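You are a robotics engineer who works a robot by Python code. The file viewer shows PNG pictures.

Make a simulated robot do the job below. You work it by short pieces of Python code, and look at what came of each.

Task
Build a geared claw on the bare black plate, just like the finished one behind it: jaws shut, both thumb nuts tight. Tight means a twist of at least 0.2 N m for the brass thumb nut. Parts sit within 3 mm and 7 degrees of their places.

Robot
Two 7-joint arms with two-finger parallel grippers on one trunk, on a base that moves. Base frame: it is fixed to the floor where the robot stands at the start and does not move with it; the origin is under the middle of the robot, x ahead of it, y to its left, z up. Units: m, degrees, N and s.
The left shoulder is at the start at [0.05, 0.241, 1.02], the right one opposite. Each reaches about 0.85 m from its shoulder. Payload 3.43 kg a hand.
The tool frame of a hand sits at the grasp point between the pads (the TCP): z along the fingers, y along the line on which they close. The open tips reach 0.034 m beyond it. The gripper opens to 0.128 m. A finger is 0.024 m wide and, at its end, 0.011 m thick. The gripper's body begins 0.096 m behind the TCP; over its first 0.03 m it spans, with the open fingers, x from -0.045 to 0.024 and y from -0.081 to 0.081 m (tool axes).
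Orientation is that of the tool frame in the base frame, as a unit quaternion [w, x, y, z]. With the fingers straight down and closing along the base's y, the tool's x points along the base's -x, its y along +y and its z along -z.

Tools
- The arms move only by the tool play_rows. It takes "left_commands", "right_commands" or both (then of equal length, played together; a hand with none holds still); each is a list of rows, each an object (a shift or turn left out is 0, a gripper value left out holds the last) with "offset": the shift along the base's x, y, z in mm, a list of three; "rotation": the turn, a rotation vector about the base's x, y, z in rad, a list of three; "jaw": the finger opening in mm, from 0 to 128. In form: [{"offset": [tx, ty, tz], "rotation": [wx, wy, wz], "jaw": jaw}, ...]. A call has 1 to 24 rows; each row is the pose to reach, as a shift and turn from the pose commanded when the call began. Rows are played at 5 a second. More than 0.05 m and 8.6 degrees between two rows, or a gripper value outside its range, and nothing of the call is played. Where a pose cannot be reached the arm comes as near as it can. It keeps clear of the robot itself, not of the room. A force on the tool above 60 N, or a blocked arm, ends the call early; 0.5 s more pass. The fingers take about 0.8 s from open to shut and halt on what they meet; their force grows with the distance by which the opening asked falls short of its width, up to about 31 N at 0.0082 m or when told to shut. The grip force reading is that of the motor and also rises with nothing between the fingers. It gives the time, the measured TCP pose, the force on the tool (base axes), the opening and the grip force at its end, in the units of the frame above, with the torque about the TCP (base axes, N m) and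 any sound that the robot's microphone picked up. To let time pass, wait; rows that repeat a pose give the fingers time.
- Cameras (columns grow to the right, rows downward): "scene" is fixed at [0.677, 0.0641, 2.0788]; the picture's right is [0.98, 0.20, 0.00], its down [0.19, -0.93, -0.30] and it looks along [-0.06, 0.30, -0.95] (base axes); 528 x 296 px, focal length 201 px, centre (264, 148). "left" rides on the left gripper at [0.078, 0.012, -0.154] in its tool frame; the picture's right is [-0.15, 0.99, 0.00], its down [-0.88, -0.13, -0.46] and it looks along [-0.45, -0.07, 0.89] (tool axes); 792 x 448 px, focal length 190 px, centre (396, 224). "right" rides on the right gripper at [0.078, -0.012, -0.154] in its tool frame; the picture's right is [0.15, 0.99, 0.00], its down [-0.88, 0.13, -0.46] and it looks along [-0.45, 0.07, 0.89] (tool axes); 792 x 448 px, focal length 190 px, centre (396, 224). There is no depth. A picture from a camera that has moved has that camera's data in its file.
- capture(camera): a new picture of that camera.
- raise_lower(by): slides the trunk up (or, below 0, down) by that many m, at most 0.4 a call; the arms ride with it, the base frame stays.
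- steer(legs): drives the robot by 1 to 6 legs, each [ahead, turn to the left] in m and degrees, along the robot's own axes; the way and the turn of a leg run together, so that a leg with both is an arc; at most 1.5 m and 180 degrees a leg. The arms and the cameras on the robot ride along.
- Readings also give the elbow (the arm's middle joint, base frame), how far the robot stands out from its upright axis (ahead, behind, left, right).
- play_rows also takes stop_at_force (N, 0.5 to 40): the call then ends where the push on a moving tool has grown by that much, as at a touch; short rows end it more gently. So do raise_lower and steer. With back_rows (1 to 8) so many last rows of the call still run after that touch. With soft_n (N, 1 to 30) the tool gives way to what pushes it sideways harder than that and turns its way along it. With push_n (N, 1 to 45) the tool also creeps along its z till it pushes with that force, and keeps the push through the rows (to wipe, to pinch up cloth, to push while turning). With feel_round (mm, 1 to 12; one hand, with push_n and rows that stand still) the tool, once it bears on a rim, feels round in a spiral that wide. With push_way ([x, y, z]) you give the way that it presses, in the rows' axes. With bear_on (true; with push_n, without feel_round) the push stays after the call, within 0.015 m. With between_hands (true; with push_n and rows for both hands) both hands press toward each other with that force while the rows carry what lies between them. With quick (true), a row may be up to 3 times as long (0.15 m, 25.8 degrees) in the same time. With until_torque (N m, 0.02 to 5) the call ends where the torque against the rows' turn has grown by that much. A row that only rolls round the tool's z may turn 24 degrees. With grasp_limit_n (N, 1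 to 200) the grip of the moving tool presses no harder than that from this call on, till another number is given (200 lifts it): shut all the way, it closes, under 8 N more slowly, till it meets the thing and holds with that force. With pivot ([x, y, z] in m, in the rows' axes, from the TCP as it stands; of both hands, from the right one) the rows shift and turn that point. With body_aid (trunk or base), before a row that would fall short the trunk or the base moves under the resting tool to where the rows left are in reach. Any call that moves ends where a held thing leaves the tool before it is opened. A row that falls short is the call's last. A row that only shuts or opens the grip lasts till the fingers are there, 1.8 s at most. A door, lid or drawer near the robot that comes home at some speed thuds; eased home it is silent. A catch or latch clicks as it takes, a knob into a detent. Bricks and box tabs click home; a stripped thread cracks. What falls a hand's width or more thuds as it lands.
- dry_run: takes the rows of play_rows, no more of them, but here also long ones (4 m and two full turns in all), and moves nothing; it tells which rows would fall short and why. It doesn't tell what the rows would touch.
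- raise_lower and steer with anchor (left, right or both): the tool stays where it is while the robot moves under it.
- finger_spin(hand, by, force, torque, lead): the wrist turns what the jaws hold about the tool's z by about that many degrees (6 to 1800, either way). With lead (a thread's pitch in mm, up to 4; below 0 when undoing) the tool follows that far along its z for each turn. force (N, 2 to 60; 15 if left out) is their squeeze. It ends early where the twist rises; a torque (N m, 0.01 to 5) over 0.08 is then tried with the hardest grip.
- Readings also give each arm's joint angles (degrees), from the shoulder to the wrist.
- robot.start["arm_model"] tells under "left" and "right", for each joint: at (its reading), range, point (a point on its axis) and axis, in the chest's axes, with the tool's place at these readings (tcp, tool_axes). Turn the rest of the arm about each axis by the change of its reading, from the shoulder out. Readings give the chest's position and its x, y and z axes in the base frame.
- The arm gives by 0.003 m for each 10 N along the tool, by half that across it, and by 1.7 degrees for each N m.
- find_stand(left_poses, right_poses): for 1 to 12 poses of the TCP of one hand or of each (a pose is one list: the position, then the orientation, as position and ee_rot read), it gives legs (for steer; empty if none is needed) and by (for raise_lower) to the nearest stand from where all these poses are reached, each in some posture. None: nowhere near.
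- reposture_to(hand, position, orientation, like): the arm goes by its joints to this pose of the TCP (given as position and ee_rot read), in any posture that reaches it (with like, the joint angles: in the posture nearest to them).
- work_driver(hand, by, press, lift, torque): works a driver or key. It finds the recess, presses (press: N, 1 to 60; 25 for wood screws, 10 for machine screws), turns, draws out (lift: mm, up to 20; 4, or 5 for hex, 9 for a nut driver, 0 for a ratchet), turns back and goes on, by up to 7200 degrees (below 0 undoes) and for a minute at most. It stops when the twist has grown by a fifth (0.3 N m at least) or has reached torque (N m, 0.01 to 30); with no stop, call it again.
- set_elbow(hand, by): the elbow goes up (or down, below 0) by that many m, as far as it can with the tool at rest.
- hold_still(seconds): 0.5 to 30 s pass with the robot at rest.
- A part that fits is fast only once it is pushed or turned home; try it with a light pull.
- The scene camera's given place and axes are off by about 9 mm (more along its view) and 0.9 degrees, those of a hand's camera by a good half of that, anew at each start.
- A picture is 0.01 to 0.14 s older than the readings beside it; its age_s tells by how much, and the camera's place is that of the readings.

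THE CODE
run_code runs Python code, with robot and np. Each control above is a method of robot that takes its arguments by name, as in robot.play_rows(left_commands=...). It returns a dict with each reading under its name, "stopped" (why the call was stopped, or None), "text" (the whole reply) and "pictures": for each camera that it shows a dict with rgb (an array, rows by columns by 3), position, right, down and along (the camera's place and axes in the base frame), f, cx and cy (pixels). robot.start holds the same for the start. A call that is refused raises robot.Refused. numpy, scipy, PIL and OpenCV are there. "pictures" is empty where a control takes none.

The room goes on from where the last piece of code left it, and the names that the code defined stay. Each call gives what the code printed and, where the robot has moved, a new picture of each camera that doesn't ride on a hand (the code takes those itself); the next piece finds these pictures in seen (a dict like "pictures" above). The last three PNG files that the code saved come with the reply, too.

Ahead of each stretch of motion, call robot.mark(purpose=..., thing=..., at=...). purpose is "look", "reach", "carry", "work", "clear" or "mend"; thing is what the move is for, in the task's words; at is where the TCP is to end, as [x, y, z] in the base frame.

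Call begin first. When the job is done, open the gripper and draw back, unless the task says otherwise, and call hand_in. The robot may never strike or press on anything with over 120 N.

Request:
begin()

```text
The code runs in /workdir/runs/start0.
t: 0.0
left_position: [0.3103, 0.3648, 1.0763]
left_ee_rot: [0.002, -0.002, 1.0, -0.001]
left_ft_force: [1.3, -0.2, 0.5]
left_torque: [-0.01, 0.02, 0.02]
left_gripper_width: 0.1279
left_gripper_force: 0.2
left_joint angles: [6.4, 129.2, 23.3, 103.4, 136.7, -104.4, 26.0]
left_elbow: [0.0466, 0.4763, 1.2254]
right_position: [0.3001, 0.0564, 1.0813]
right_ee_rot: [0.0, -0.001, 1.0, 0.0]
right_ft_force: [-0.4, -0.5, -0.1]
right_torque: [0.01, -0.03, -0.02]
right_gripper_width: 0.1281
right_gripper_force: 0.0
right_joint angles: [119.8, -2.2, -64.7, 81.2, 118.9, -115.2, 96.8]
right_elbow: [0.3111, -0.2124, 1.1832]
trunk travel left (down, up): [-0.191, 0.21]
robot x, y, heading: [0.0025, 0.0019, -0.0]
stands out: [0.38, 0.28, 0.55, 0.297]
chest position: [0.0008, -0.0003, 1.0203]
chest axes: [[1.0, 0.0, 0.0], [0.0, 1.0, 0.0], [0.0, 0.0, 1.0]]
at 0 s; pictures: scene
```

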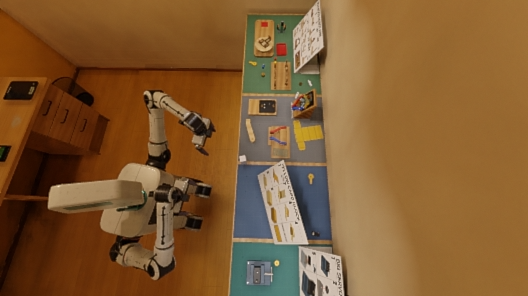

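```python
from PIL import Image
import pprint
print(robot.start.keys())
pprint.pprint({k:v for k,v in robot.start.items() if k not in ('pictures','text')})
def save(p,name,scale=1,crop=None):
    im=Image.fromarray(np.asarray(p['rgb']).astype(np.uint8))
    if crop: im=im.crop(crop)
    if scale!=1: im=im.resize((int(im.width*scale),int(im.height*scale)),Image.LANCZOS)
    im.save(name)
P={}
for c in ['scene','left','right']:
    r=robot.capture(camera=c)
    P[c]=r['pictures'][c]
    print(c,{k:v for k,v in P[c].items() if k!='rgb'})
save(P['scene'],'s.png',6,(220,0,380,296))
save(P['left'],'l.png',2); save(P['right'],'r.png',2)
```

```text
dict_keys(['stopped', 'text', 't', 'left_position', 'left_ee_rot', 'left_ft_force', 'left_torque', 'left_gripper_width', 'left_gripper_force', 'left_joint angles', 'left_elbow', 'right_position', 'right_ee_rot', 'right_ft_force', 'right_torque', 'right_gripper_width', 'right_gripper_force', 'right_joint angles', 'right_elbow', 'trunk travel left (down, up)', 'robot x, y, heading', 'stands out', 'chest position', 'chest axes', 'pictures', 'arm_model'])
{'arm_model': {'left': {'at': [6.41,
                               129.22,
                               23.27,
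                               103.35,
                               136.74,
                               -104.45,
                               25.96],
                        'axis': [[0.0, -1.0, 0.0],
                                 [0.9937, 0.0, 0.1117],
                                 [0.0706, -0.7748, -0.6283],
                                 [0.4721, 0.5808, -0.6631],
                                 [-0.8713, 0.422, -0.2507],
                                 [-0.4358, -0.9, -0.0004],
                                 [-0.0013, 0.0002, 1.0]],
                        'point': [[0.05, 0.1768, 0.0],
                                  [0.05, 0.2412, 0.0],
                                  [0.0434, 0.3132, 0.0584],
                                  [0.0457, 0.4763, 0.2029],
                                  [0.132, 0.4497, 0.2411],
                                  [0.3097, 0.3637, 0.2922],
                                  [0.3098, 0.3637, 0.2372]],
                        'range': [[-66.0, 170.0],
                                  [-23.0, 147.0],
                                  [-147.0, 147.0],
                                  [2.0, 144.0],
                                  [-164.0, 164.0],
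                                  [-115.0, 115.0],
                                  [-172.0, 172.0]],
                        'slides': [False,
                                   False,
                                   False,
                                   False,
                                   False,
                                   False,
                                   False],
                        'tcp': [0.3101, 0.3636, 0.0562],
                        'tool_axes': [[-1.0, -0.0021, -0.0013],
                                      [-0.0021, 1.0, -0.0002],
                                      [0.0013, -0.0002, -1.0]]},
               'right': {'at': [119.84,
                                -2.22,
                                -64.71,
                                81.16,
                                118.87,
                                -115.17,
                                96.78],
                         'axis': [[0.0, -1.0, 0.0],
                                  [0.4976, 0.0, -0.8674],
                                  [0.8668, 0.0388, 0.4972],
                                  [-0.4355, -0.4268, 0.7926],
                                  [-0.1069, 0.8987, 0.4253],
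                                  [0.993, 0.1181, 0.0],
                                  [0.0, 0.0, -1.0]],
                         'point': [[0.05, -0.1767, 0.0],
                                   [0.05, -0.2411, 0.0],
                                   [0.1306, -0.2375, 0.0462],
                                   [0.3138, -0.2111, 0.1612],
                                   [0.3215, -0.1268, 0.2108],
                                   [0.2996, 0.0566, 0.2975],
                                   [0.2996, 0.0566, 0.2425]],
                         'range': [[-66.0, 170.0],
                                   [-23.0, 147.0],
                                   [-147.0, 147.0],
                                   [2.0, 144.0],
                                   [-164.0, 164.0],
                                   [-115.0, 115.0],
                                   [-172.0, 172.0]],
                         'slides': [False,
                                    False,
                                    False,
                                    False,
                                    False,
                                    False,
                                    False],
                         'tcp': [0.2997, 0.0566, 0.0615],
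                         'tool_axes': [[-1.0, 0.0, 0.0],
                                       [0.0, 1.0, 0.0],
                                       [0.0, 0.0, -1.0]]}},
 'chest axes': [[1.0, 0.0, 0.0], [0.0, 1.0, 0.0], [0.0, 0.0, 1.0]],
 'chest position': [0.0008, -0.0003, 1.0203],
 'left_ee_rot': [0.002, -0.002, 1.0, -0.001],
 'left_elbow': [0.0466, 0.4763, 1.2254],
 'left_ft_force': [1.3, -0.2, 0.5],
 'left_gripper_force': 0.2,
 'left_gripper_width': 0.1279,
 'left_joint angles': [6.4, 129.2, 23.3, 103.4, 136.7, -104.4, 26.0],
 'left_position': [0.3103, 0.3648, 1.0763],
 'left_torque': [-0.01, 0.02, 0.02],
 'right_ee_rot': [0.0, -0.001, 1.0, 0.0],
 'right_elbow': [0.3111, -0.2124, 1.1832],
 'right_ft_force': [-0.4, -0.5, -0.1],
 'right_gripper_force': 0.0,
 'right_gripper_width': 0.1281,
 'right_joint angles': [119.8, -2.2, -64.7, 81.2, 118.9, -115.2, 96.8],
 'right_position': [0.3001, 0.0564, 1.0813],
 'right_torque': [0.01, -0.03, -0.02],
 'robot x, y, heading': [0.0025, 0.0019, -0.0],
 'stands out': [0.38, 0.28, 0.55, 0.297],
 'stopped': None,
 't': 0.0,
 'trunk travel left (down, up)': [-0.191, 0.21]}
scene {'position': array([0.677 , 0.0641, 2.0788]), 'right': array([0.9794, 0.202 , 0.    ]), 'down': array([ 0.1924, -0.9329, -0.3044]), 'along': array([-0.0615,  0.2981, -0.9526]), 'f': 201.1, 'cx': 264.0, 'cy': 148.0, 'age_s': 0.049}
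left {'position': array([0.2331, 0.3753, 1.2294]), 'right': array([ 1.436e-01,  9.896e-01, -6.000e-04]), 'down': array([ 0.8807, -0.1275,  0.4561]), 'along': array([ 0.4513, -0.0661, -0.8899]), 'f': 190.1, 'cx': 396.0, 'cy': 224.0, 'age_s': 0.033}
right {'position': array([0.222 , 0.0464, 1.2355]), 'right': array([-0.1466,  0.9892, -0.0014]), 'down': array([0.8807, 0.1311, 0.4551]), 'along': array([ 0.4504,  0.0655, -0.8904]), 'f': 190.1, 'cx': 396.0, 'cy': 224.0, 'age_s': 0.031}
at 0 s; pictures: s.png, l.png, r.png
```

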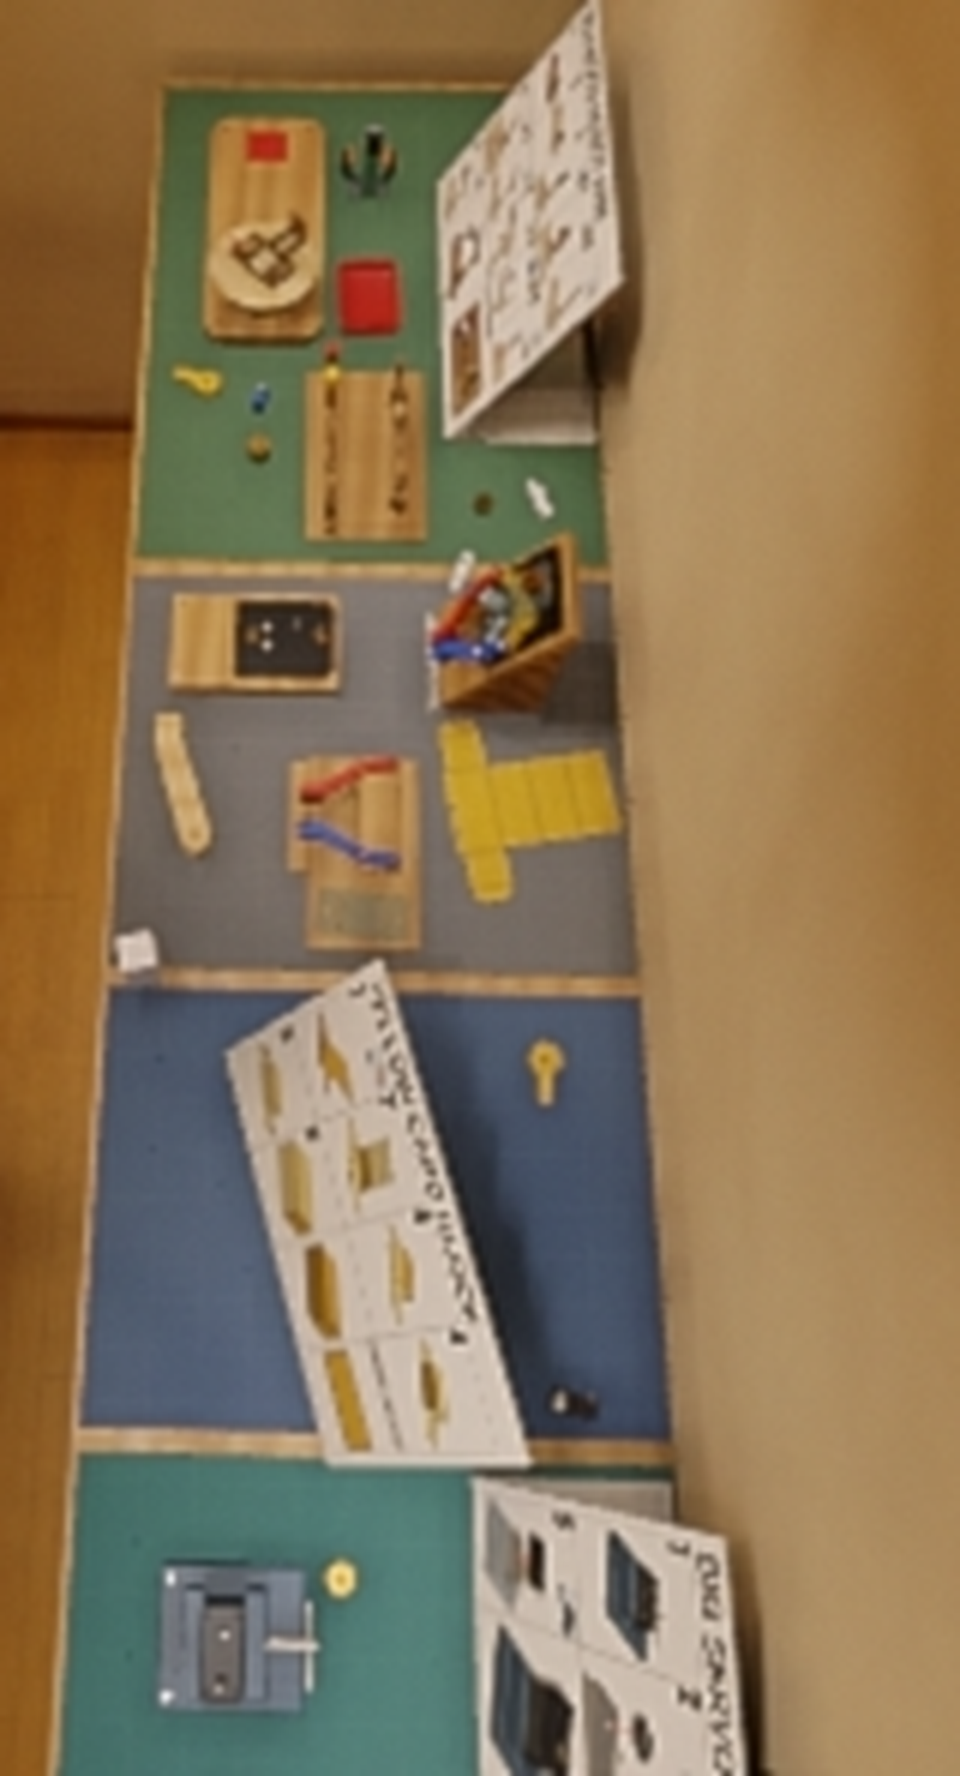

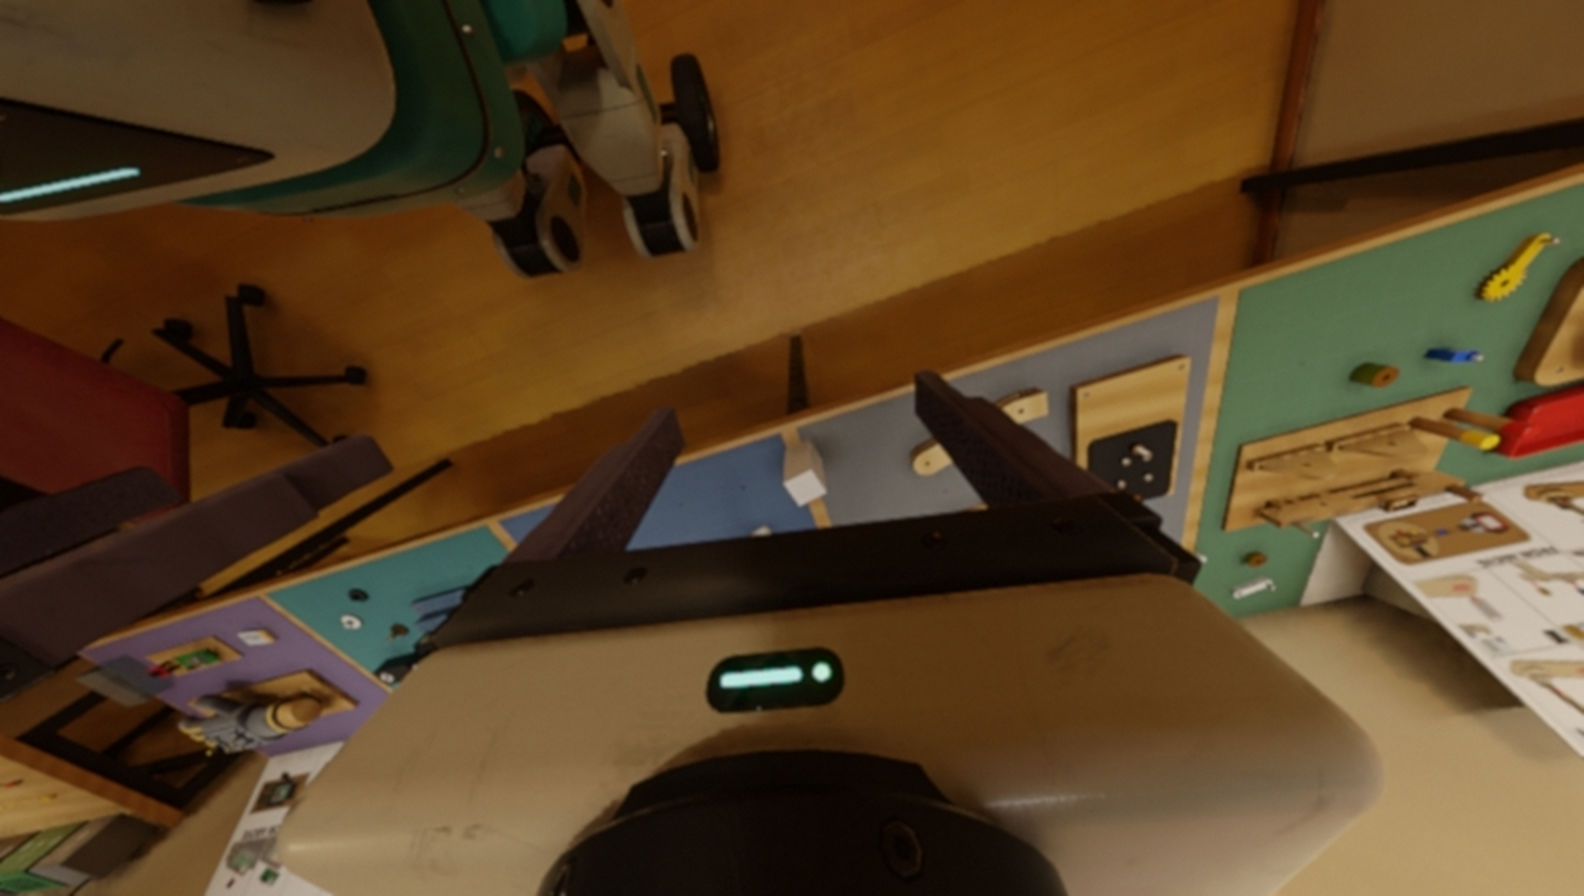

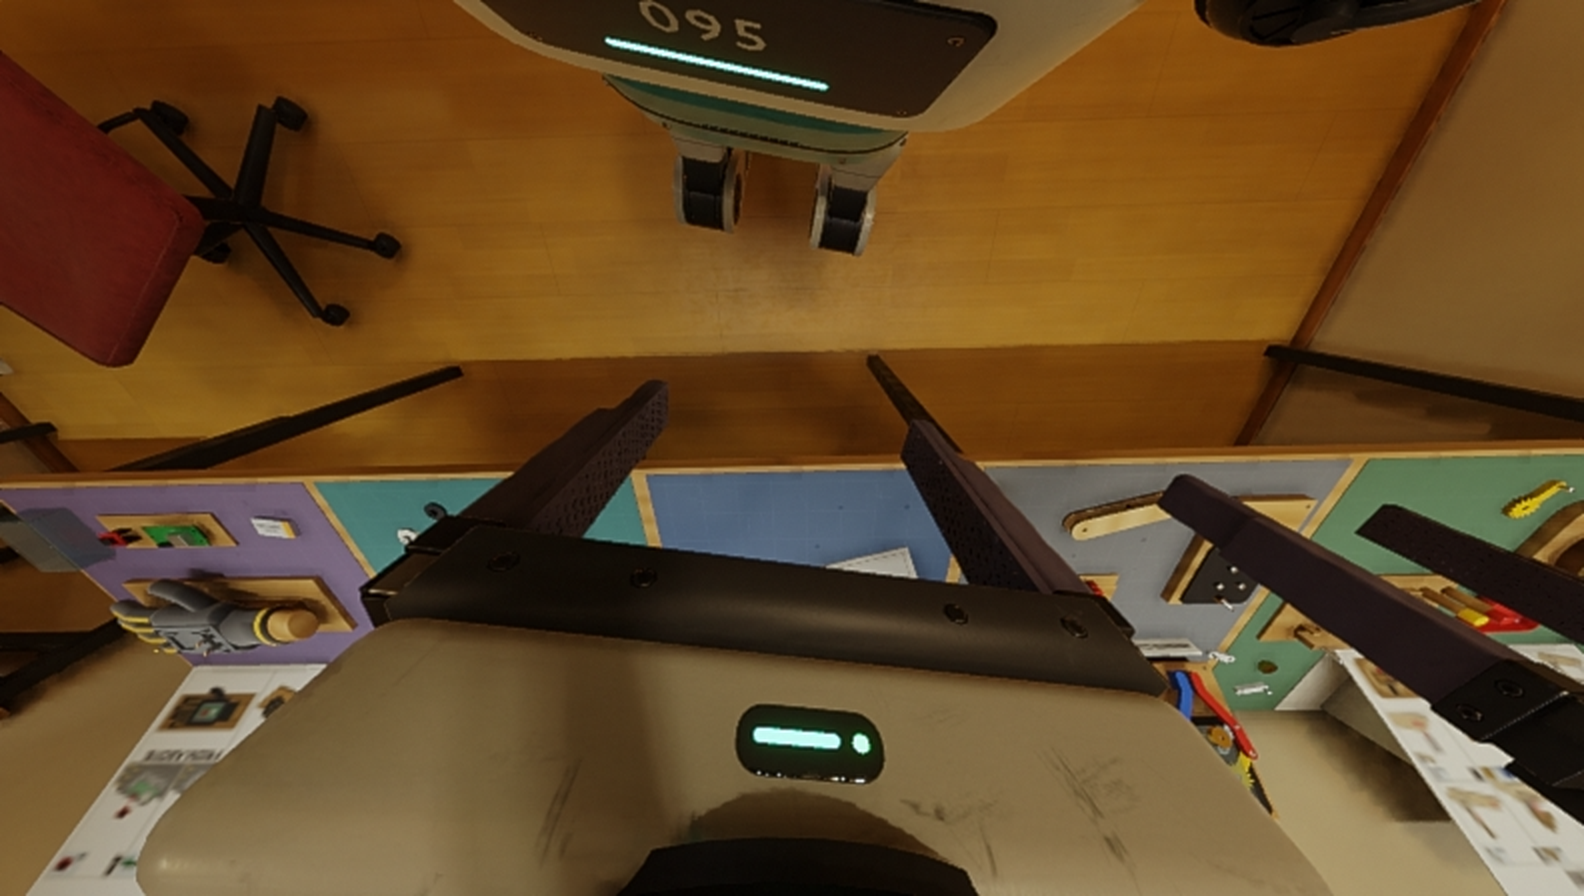

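```python
def ray(p,u,v):
    d=p['along']+p['right']*(u-p['cx'])/p['f']+p['down']*(v-p['cy'])/p['f']
    return np.array(p['position']),d/np.linalg.norm(d)
def onz(p,u,v,z):
    o,d=ray(p,u,v); return o+d*(z-o[2])/d[2]
def proj(p,X):
    X=np.asarray(X,float)-p['position']
    z=X@p['along']
    return np.stack([p['cx']+p['f']*(X@p['right'])/z,p['cy']+p['f']*(X@p['down'])/z],-1)
def tri(obs):
    A=np.zeros((3,3));b=np.zeros(3)
    for p,u,v in obs:
        o,d=ray(p,u,v);M=np.eye(3)-np.outer(d,d);A+=M;b+=M@o
    X=np.linalg.solve(A,b)
    return X,[np.round(proj(p,X)-[u,v],1) for p,u,v in obs]
def cap(c,n=1):
    acc=None
    for i in range(n):
        p=robot.capture(camera=c)['pictures'][c]
        a=np.asarray(p['rgb']).astype(float)
        acc=a if acc is None else acc+a
    p=dict(p);p['rgb']=acc/n
    return p
S0=cap('scene',8);L0=cap('left',6);R0=cap('right',6)
print(np.abs(S0['rgb']-P['scene']['rgb']).mean())
# plate board corners
print(tri([(S0,220+172/6,595/6),(L0,1189/2,357/2),(R0,1316/2,499/2)]))
print(tri([(S0,220+135/6,568/6),(L0,1229/2,291/2),(R0,1358/2,460/2)]))
print(tri([(S0,220+80/6,1440/6),(L0,493/2,524/2),(R0,640/2,475/2)]))
save(S0,'s.png',12,(235,50,335,175))
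save(L0,'l.png',5,(500,80,792,330)); save(R0,'r.png',5,(500,200,792,420))
```

```text
0.6458282678985804
(array([0.40931148, 0.80864077, 0.79568666]), [array([-0.1, -0.1]), array([-0.8,  2.9]), array([ 0.9, -2.1])])
(array([0.34968589, 0.84890711, 0.77564927]), [array([-0.3, -0.2]), array([-1.3,  4.9]), array([ 0.9, -2.9])])
(array([ 0.53035607, -0.12686675,  0.77012751]), [array([ 0.1, -0. ]), array([-0.3,  0.4]), array([ 0.2, -0.5])])
at 0 s; pictures: s.png, l.png, r.png
```

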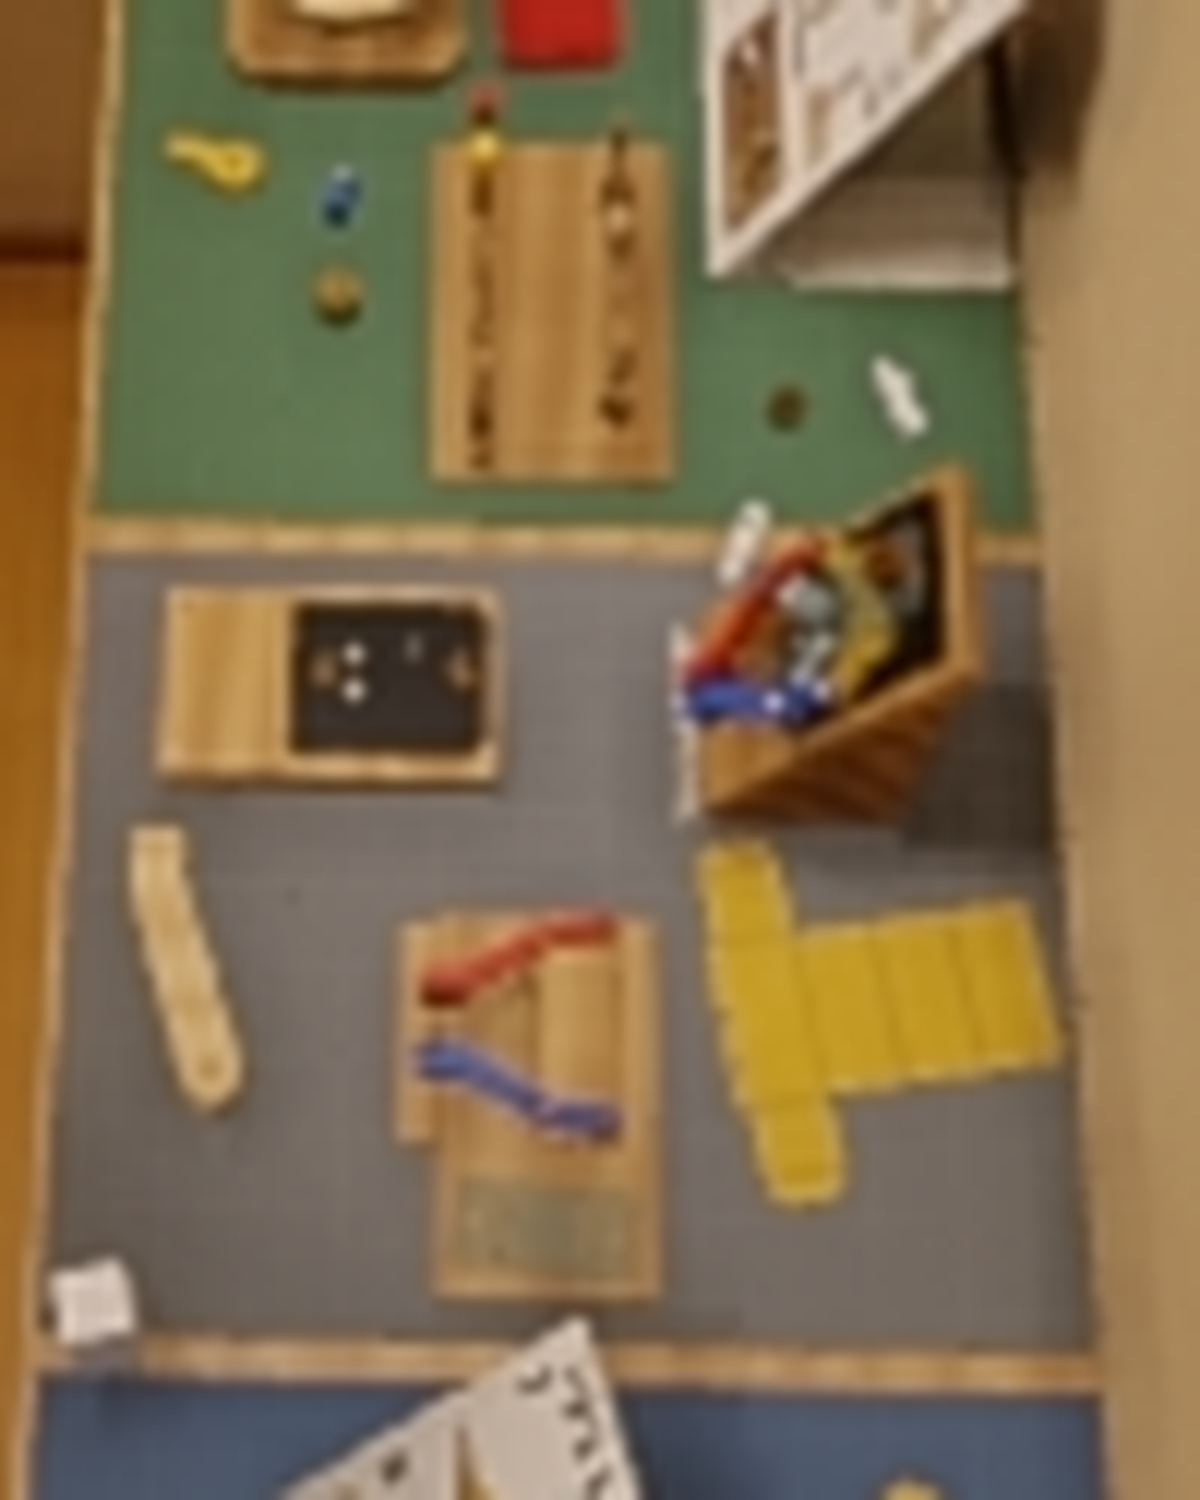

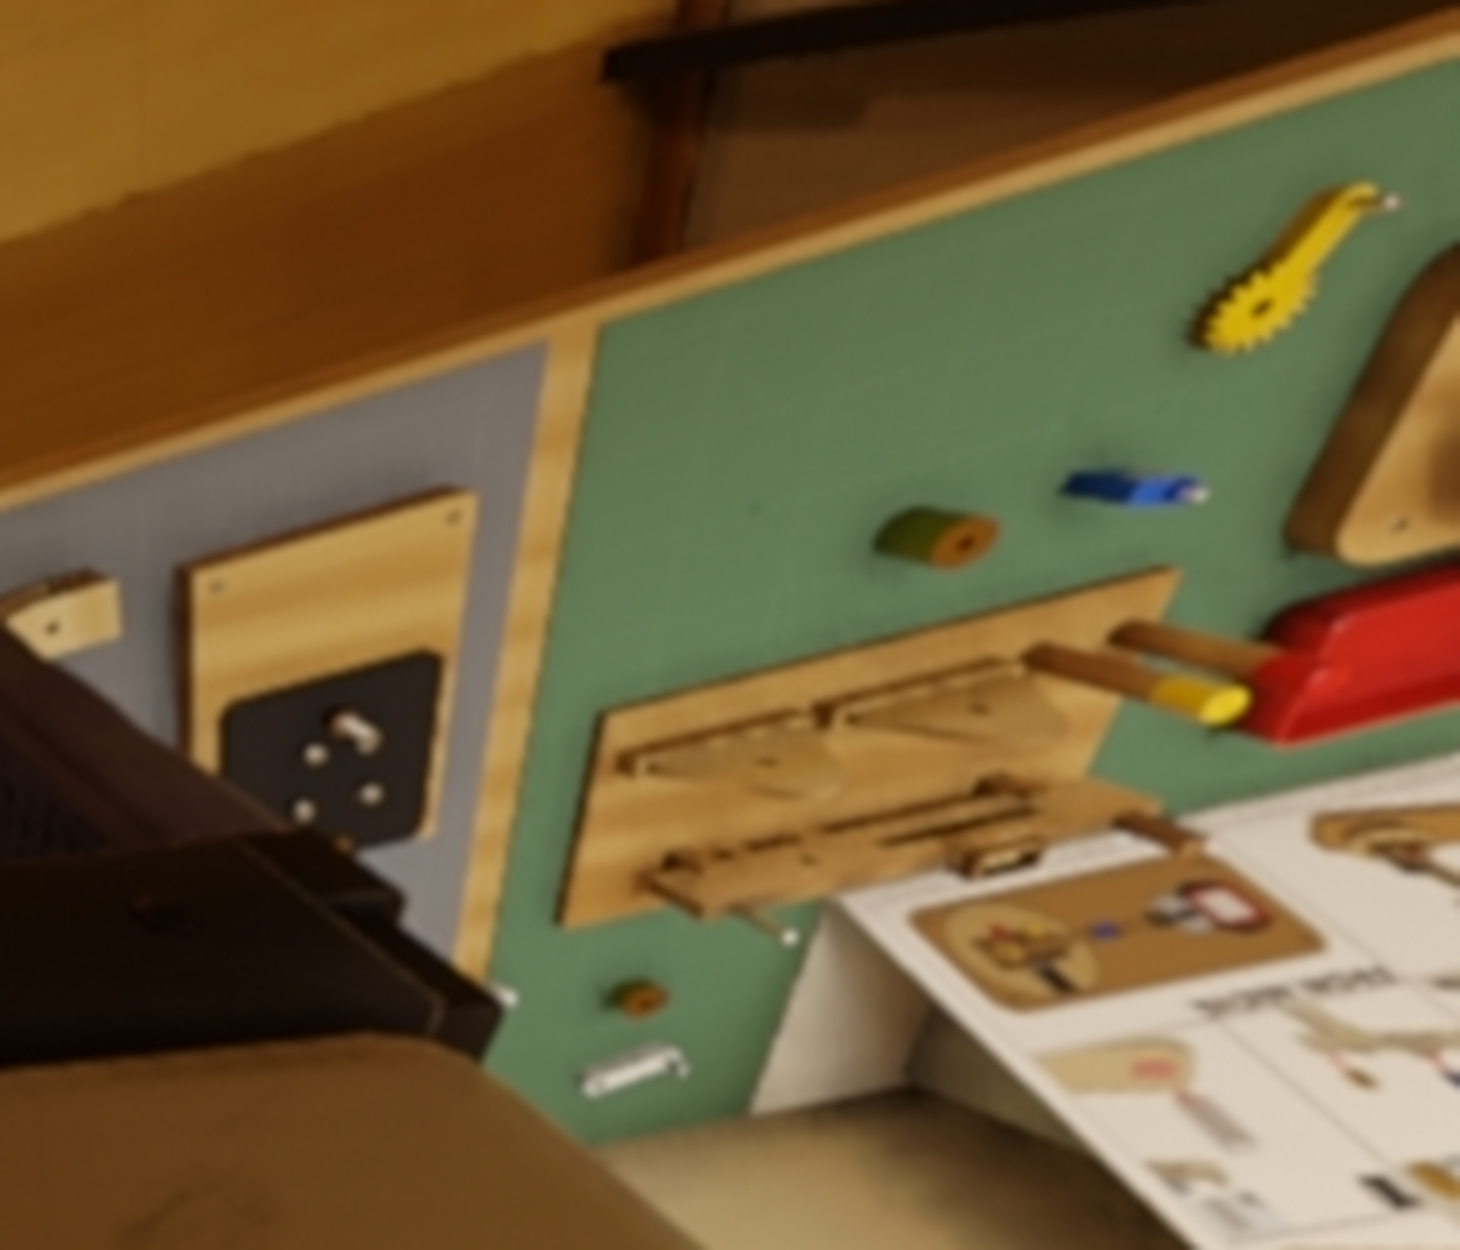

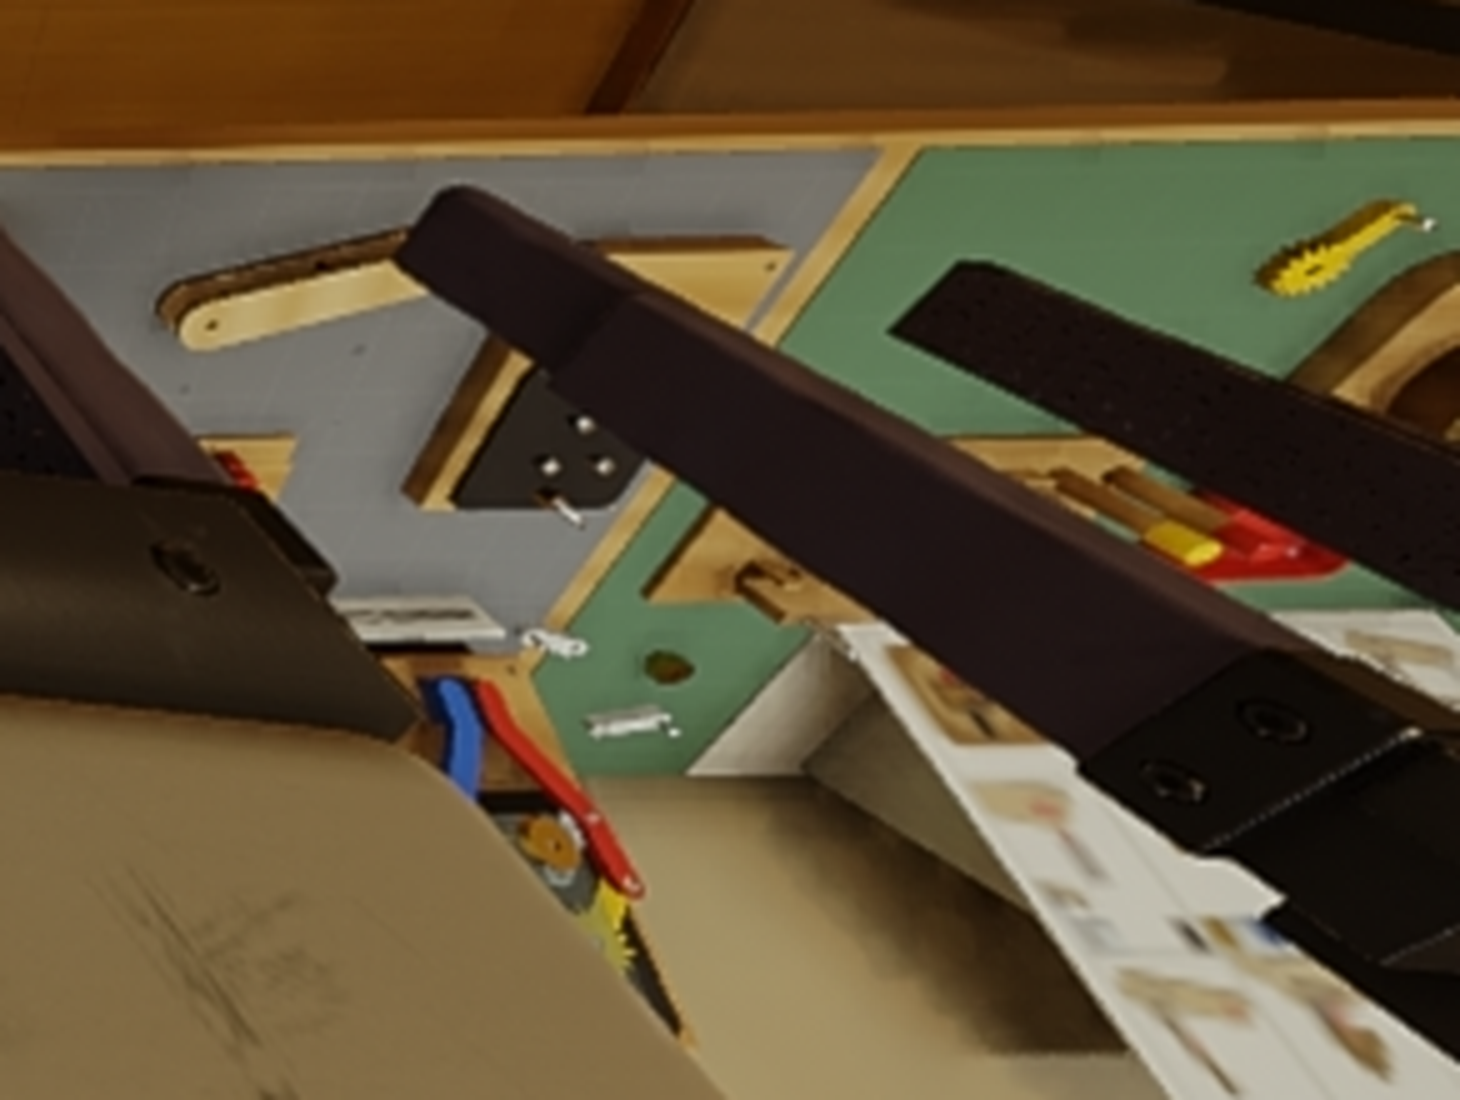

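```python
import cv2
ZT=0.77
def s6(u,v,z=ZT): return onz(S0,220+u/6,v/6,z)
for n,(u,v) in dict(gearA=(205,382),gearB=(546,1058),nut1=(483,503),link1=(539,498),link2=(462,570),plate=(285,638),red=(350,778),blue=(350,848),cover=(362,912),e1=(135,568),e2=(110,978),e3=(80,1440),w1=(610,575),w2=(640,985),w3=(675,1455),disc=(340,1578),endL=(163,80)).items():
    print(n,np.round(s6(u,v),3))
e=s6(135,568)-s6(80,1440);print(np.degrees(np.arctan2(e[1],e[0]))-90)
print('nut2?',onz(L0,200,316,0.78))
save(L0,'l.png',6,(20,240,270,448)); save(R0,'r.png',6,(0,220,260,448));save(S0,'s.png',3)
```

```text
gearA [0.375 1.142 0.77 ]
gearB [0.933 0.345 0.77 ]
nut1 [0.761 1.032 0.77 ]
link1 [0.829 1.053 0.77 ]
link2 [0.75 0.93 0.77]
plate [0.553 0.792 0.77 ]
red [0.664 0.627 0.77 ]
blue [0.68  0.541 0.77 ]
cover [0.707 0.468 0.77 ]
e1 [0.351 0.851 0.77 ]
e2 [0.446 0.336 0.77 ]
e3 [ 0.53  -0.127  0.77 ]
w1 [0.931 0.96  0.77 ]
w2 [1.024 0.447 0.77 ]
w3 [ 1.11  -0.021  0.77 ]
disc [ 0.805 -0.195  0.77 ]
endL [0.201 1.648 0.77 ]
10.367638883307905
nut2? [ 0.72344647 -0.39646703  0.78      ]
at 0 s; pictures: l.png, r.png, s.png
```

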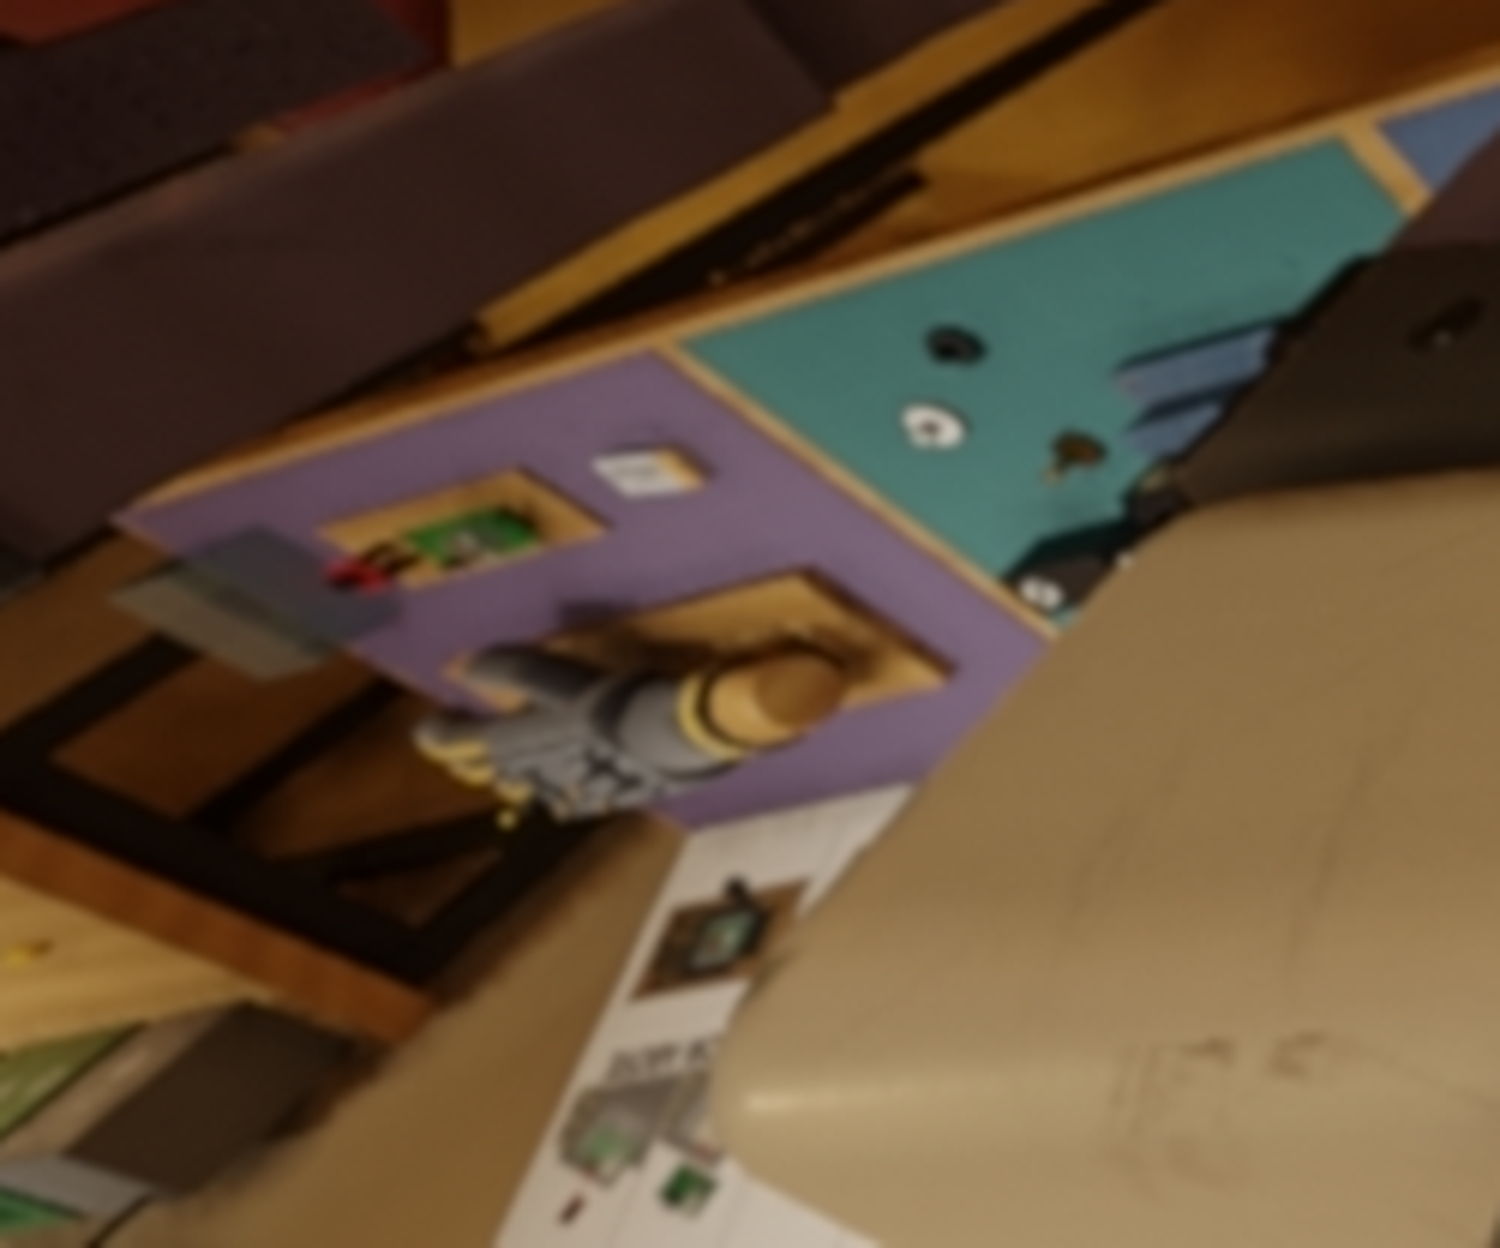

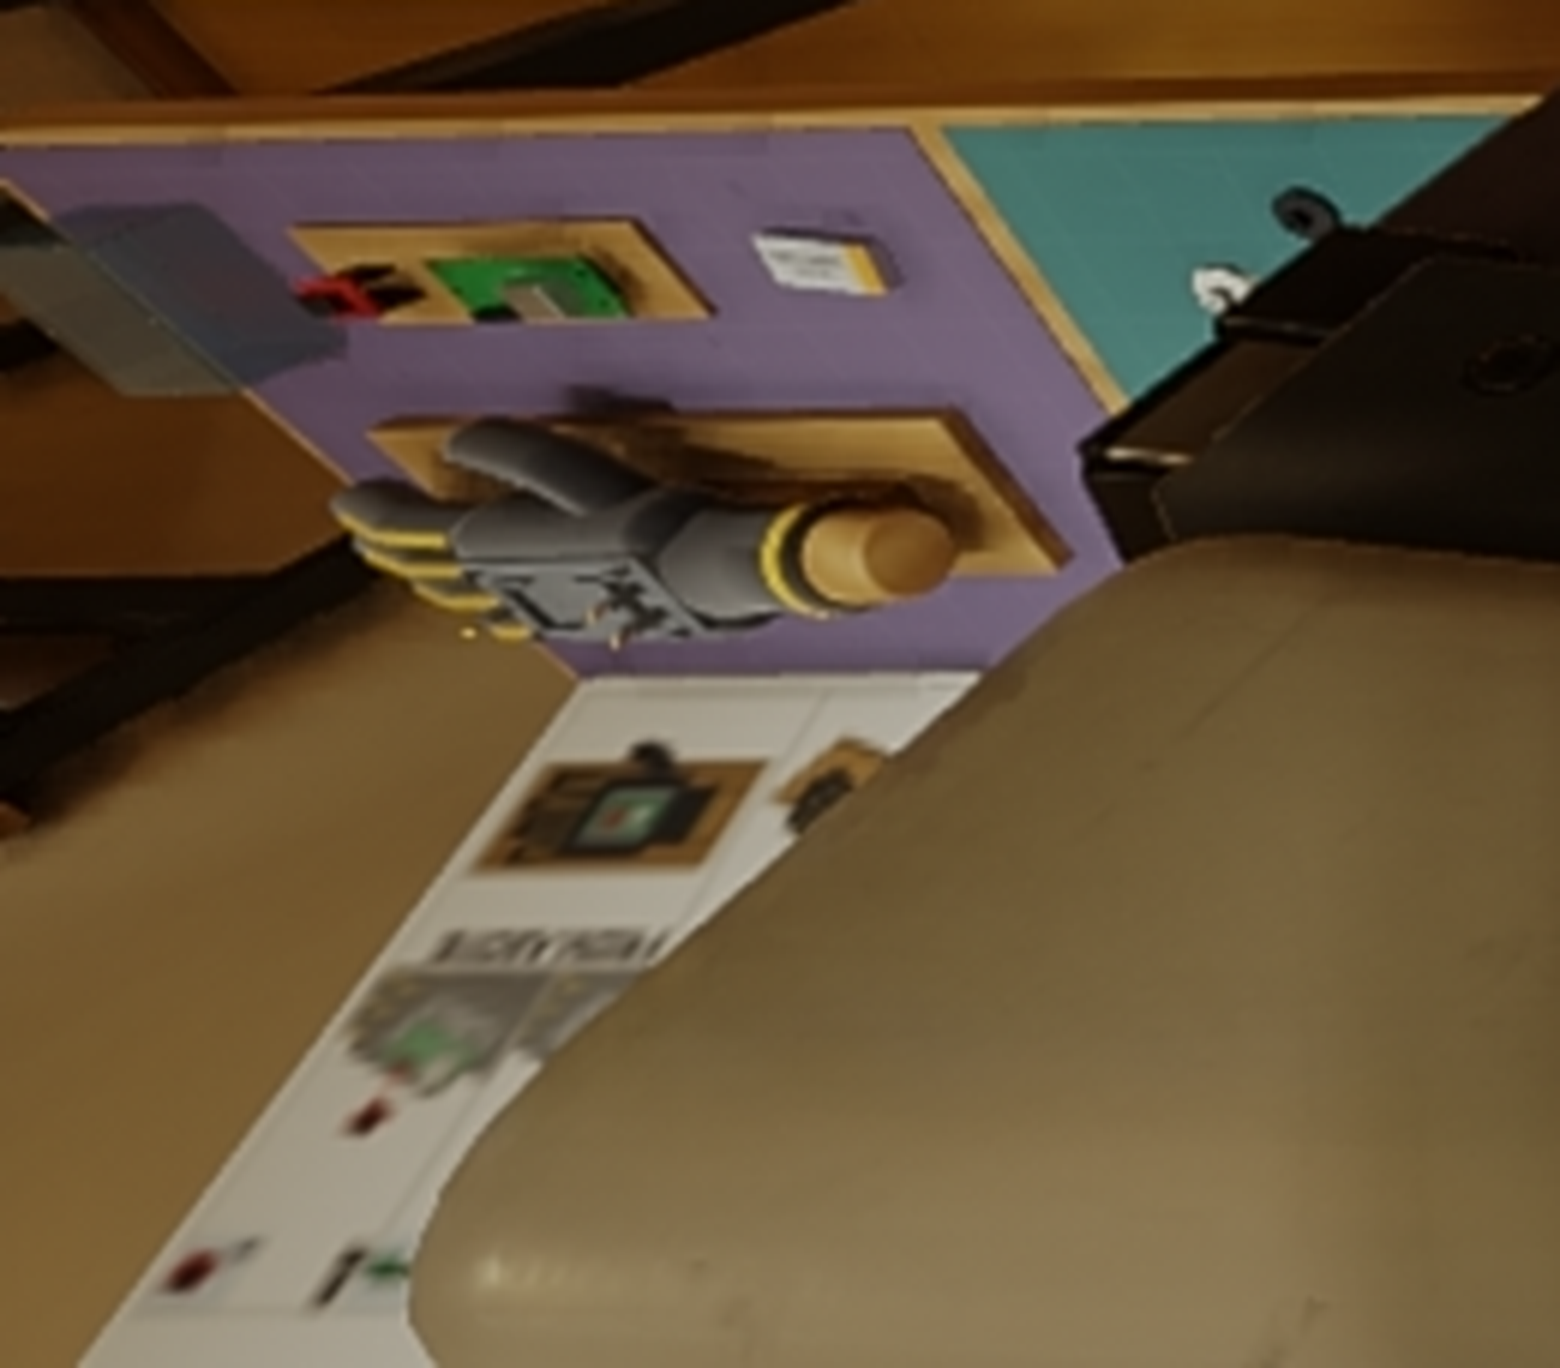

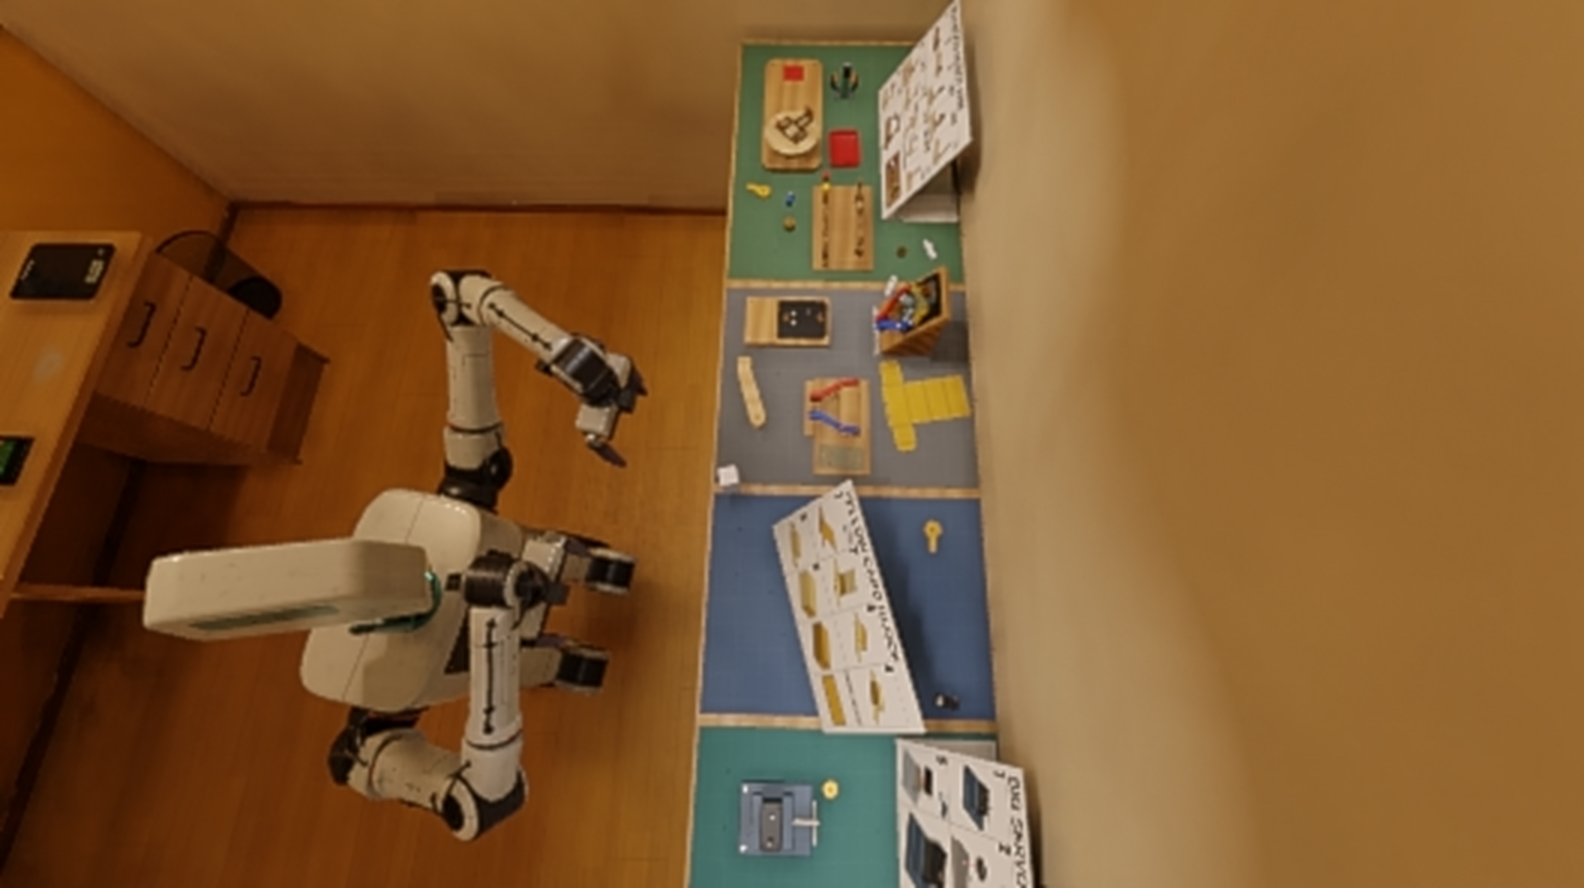

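```python
from scipy.spatial.transform import Rotation as Rot, Slerp
from scipy.optimize import least_squares
np.set_printoptions(precision=4,suppress=True,linewidth=160)
TH=np.radians(10.4)
RB=Rot.from_euler('z',TH).as_matrix()
def W(b): return RB@np.asarray(b,float)
def B(w): return RB.T@np.asarray(w,float)
RD=np.array([[-1,0,0],[0,1,0],[0,0,-1.]])
def ori(yaw=0,tilt=0,roll=0):
    # yaw in bench frame; tilt>0: fingers lean ahead
    return RB@Rot.from_euler('z',yaw,degrees=True).as_matrix()@Rot.from_euler('y',-tilt,degrees=True).as_matrix()@Rot.from_euler('x',roll,degrees=True).as_matrix()@RD
def quat(R):
    q=Rot.from_matrix(R).as_quat(); return [float(q[3]),float(q[0]),float(q[1]),float(q[2])]
def q2R(q): return Rot.from_quat([q[1],q[2],q[3],q[0]]).as_matrix()
def pose(b,yaw=0,tilt=0): return [float(x) for x in W(b)]+quat(ori(yaw,tilt))
for n,(u,v) in dict(gearA=(205,382),gearAend=(175,374),gearB=(546,1058),nut1=(483,503),nut2=(258,450),link1=(539,498),link2=(462,570),plate=(285,638),red=(350,778),blue=(350,848),cover=(362,912),signBL=(226,1052),signBR=(325,1463),modelFR=(440,708),modelBR=(540,712),sign2=(447,438),sign2b=(595,443),wall=(640,985)).items():
    print(n,np.round(B(s6(u,v)),3))
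print('wheel',onz(R0,420,126,0.08),onz(S0,633/3,570/3,0.08))
print('leg',B(onz(R0,436,179,0)),B(onz(R0,229,186,0)),B(onz(R0,635,176,0)))
def legs2pose(legs,x=0,y=0,h=0):
    h=np.radians(h)
    for a,t in legs:
        t=np.radians(t)
        if abs(t)<1e-6: x+=a*np.cos(h);y+=a*np.sin(h)
        else:
            r=a/t;x+=r*(np.sin(h+t)-np.sin(h));y-=r*(np.cos(h+t)-np.cos(h));h+=t
    return x,y,np.degrees(h)
for lp,rp in [([pose([1.005,.886,.8])],None),(None,[pose([.98,.171,.8],90)]),([pose([1.005,.886,.8]),pose([.575,1.056,.8]),pose([.687,.679,.83])],[pose([.98,.171,.8],90),pose([.687,.679,.83])])]:
    kw={}
    if lp: kw['left_poses']=lp
    if rp: kw['right_poses']=rp
    r=robot.find_stand(**kw); print(r['text'])
    if r.get('legs'):
        x,y,h=legs2pose(r['legs']);print('  ->',B([x,y,0]),h-10.4)
```

```text
gearA [0.575 1.056 0.77 ]
gearAend [0.535 1.067 0.77 ]
gearB [0.98  0.171 0.77 ]
nut1 [0.935 0.877 0.77 ]
nut2 [0.648 0.951 0.77 ]
link1 [1.006 0.886 0.77 ]
link2 [0.905 0.779 0.77 ]
plate [0.687 0.679 0.77 ]
red [0.766 0.497 0.77 ]
blue [0.766 0.409 0.77 ]
cover [0.78  0.333 0.77 ]
signBL [0.631 0.17  0.77 ]
signBR [ 0.742 -0.236  0.77 ]
modelFR [0.874 0.589 0.77 ]
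modelBR [0.993 0.587 0.77 ]
sign2 [0.891 0.975 0.77 ]
sign2b [1.082 0.971 0.77 ]
wall [1.088 0.255 0.77 ]
wheel [0.1993 0.1725 0.08  ] [0.1273 0.1625 0.08  ]
leg [0.5378 0.2537 0.    ] [ 0.5378 -1.1149  0.    ] [0.5621 1.5357 0.    ]
legs: [[0.0, 78.7], [0.7649, 0.0], [0.0, -138.7]]
by: -0.1
  -> [0.2828 0.7107 0.    ] -70.39999999999999
legs: [[0.0, 14.0], [0.3092, 0.0], [0.0, 76.0]]
by: -0.1
  -> [0.3086 0.0194 0.    ] 79.6
legs: None
by: None
at 0 s; pictures: scene
```

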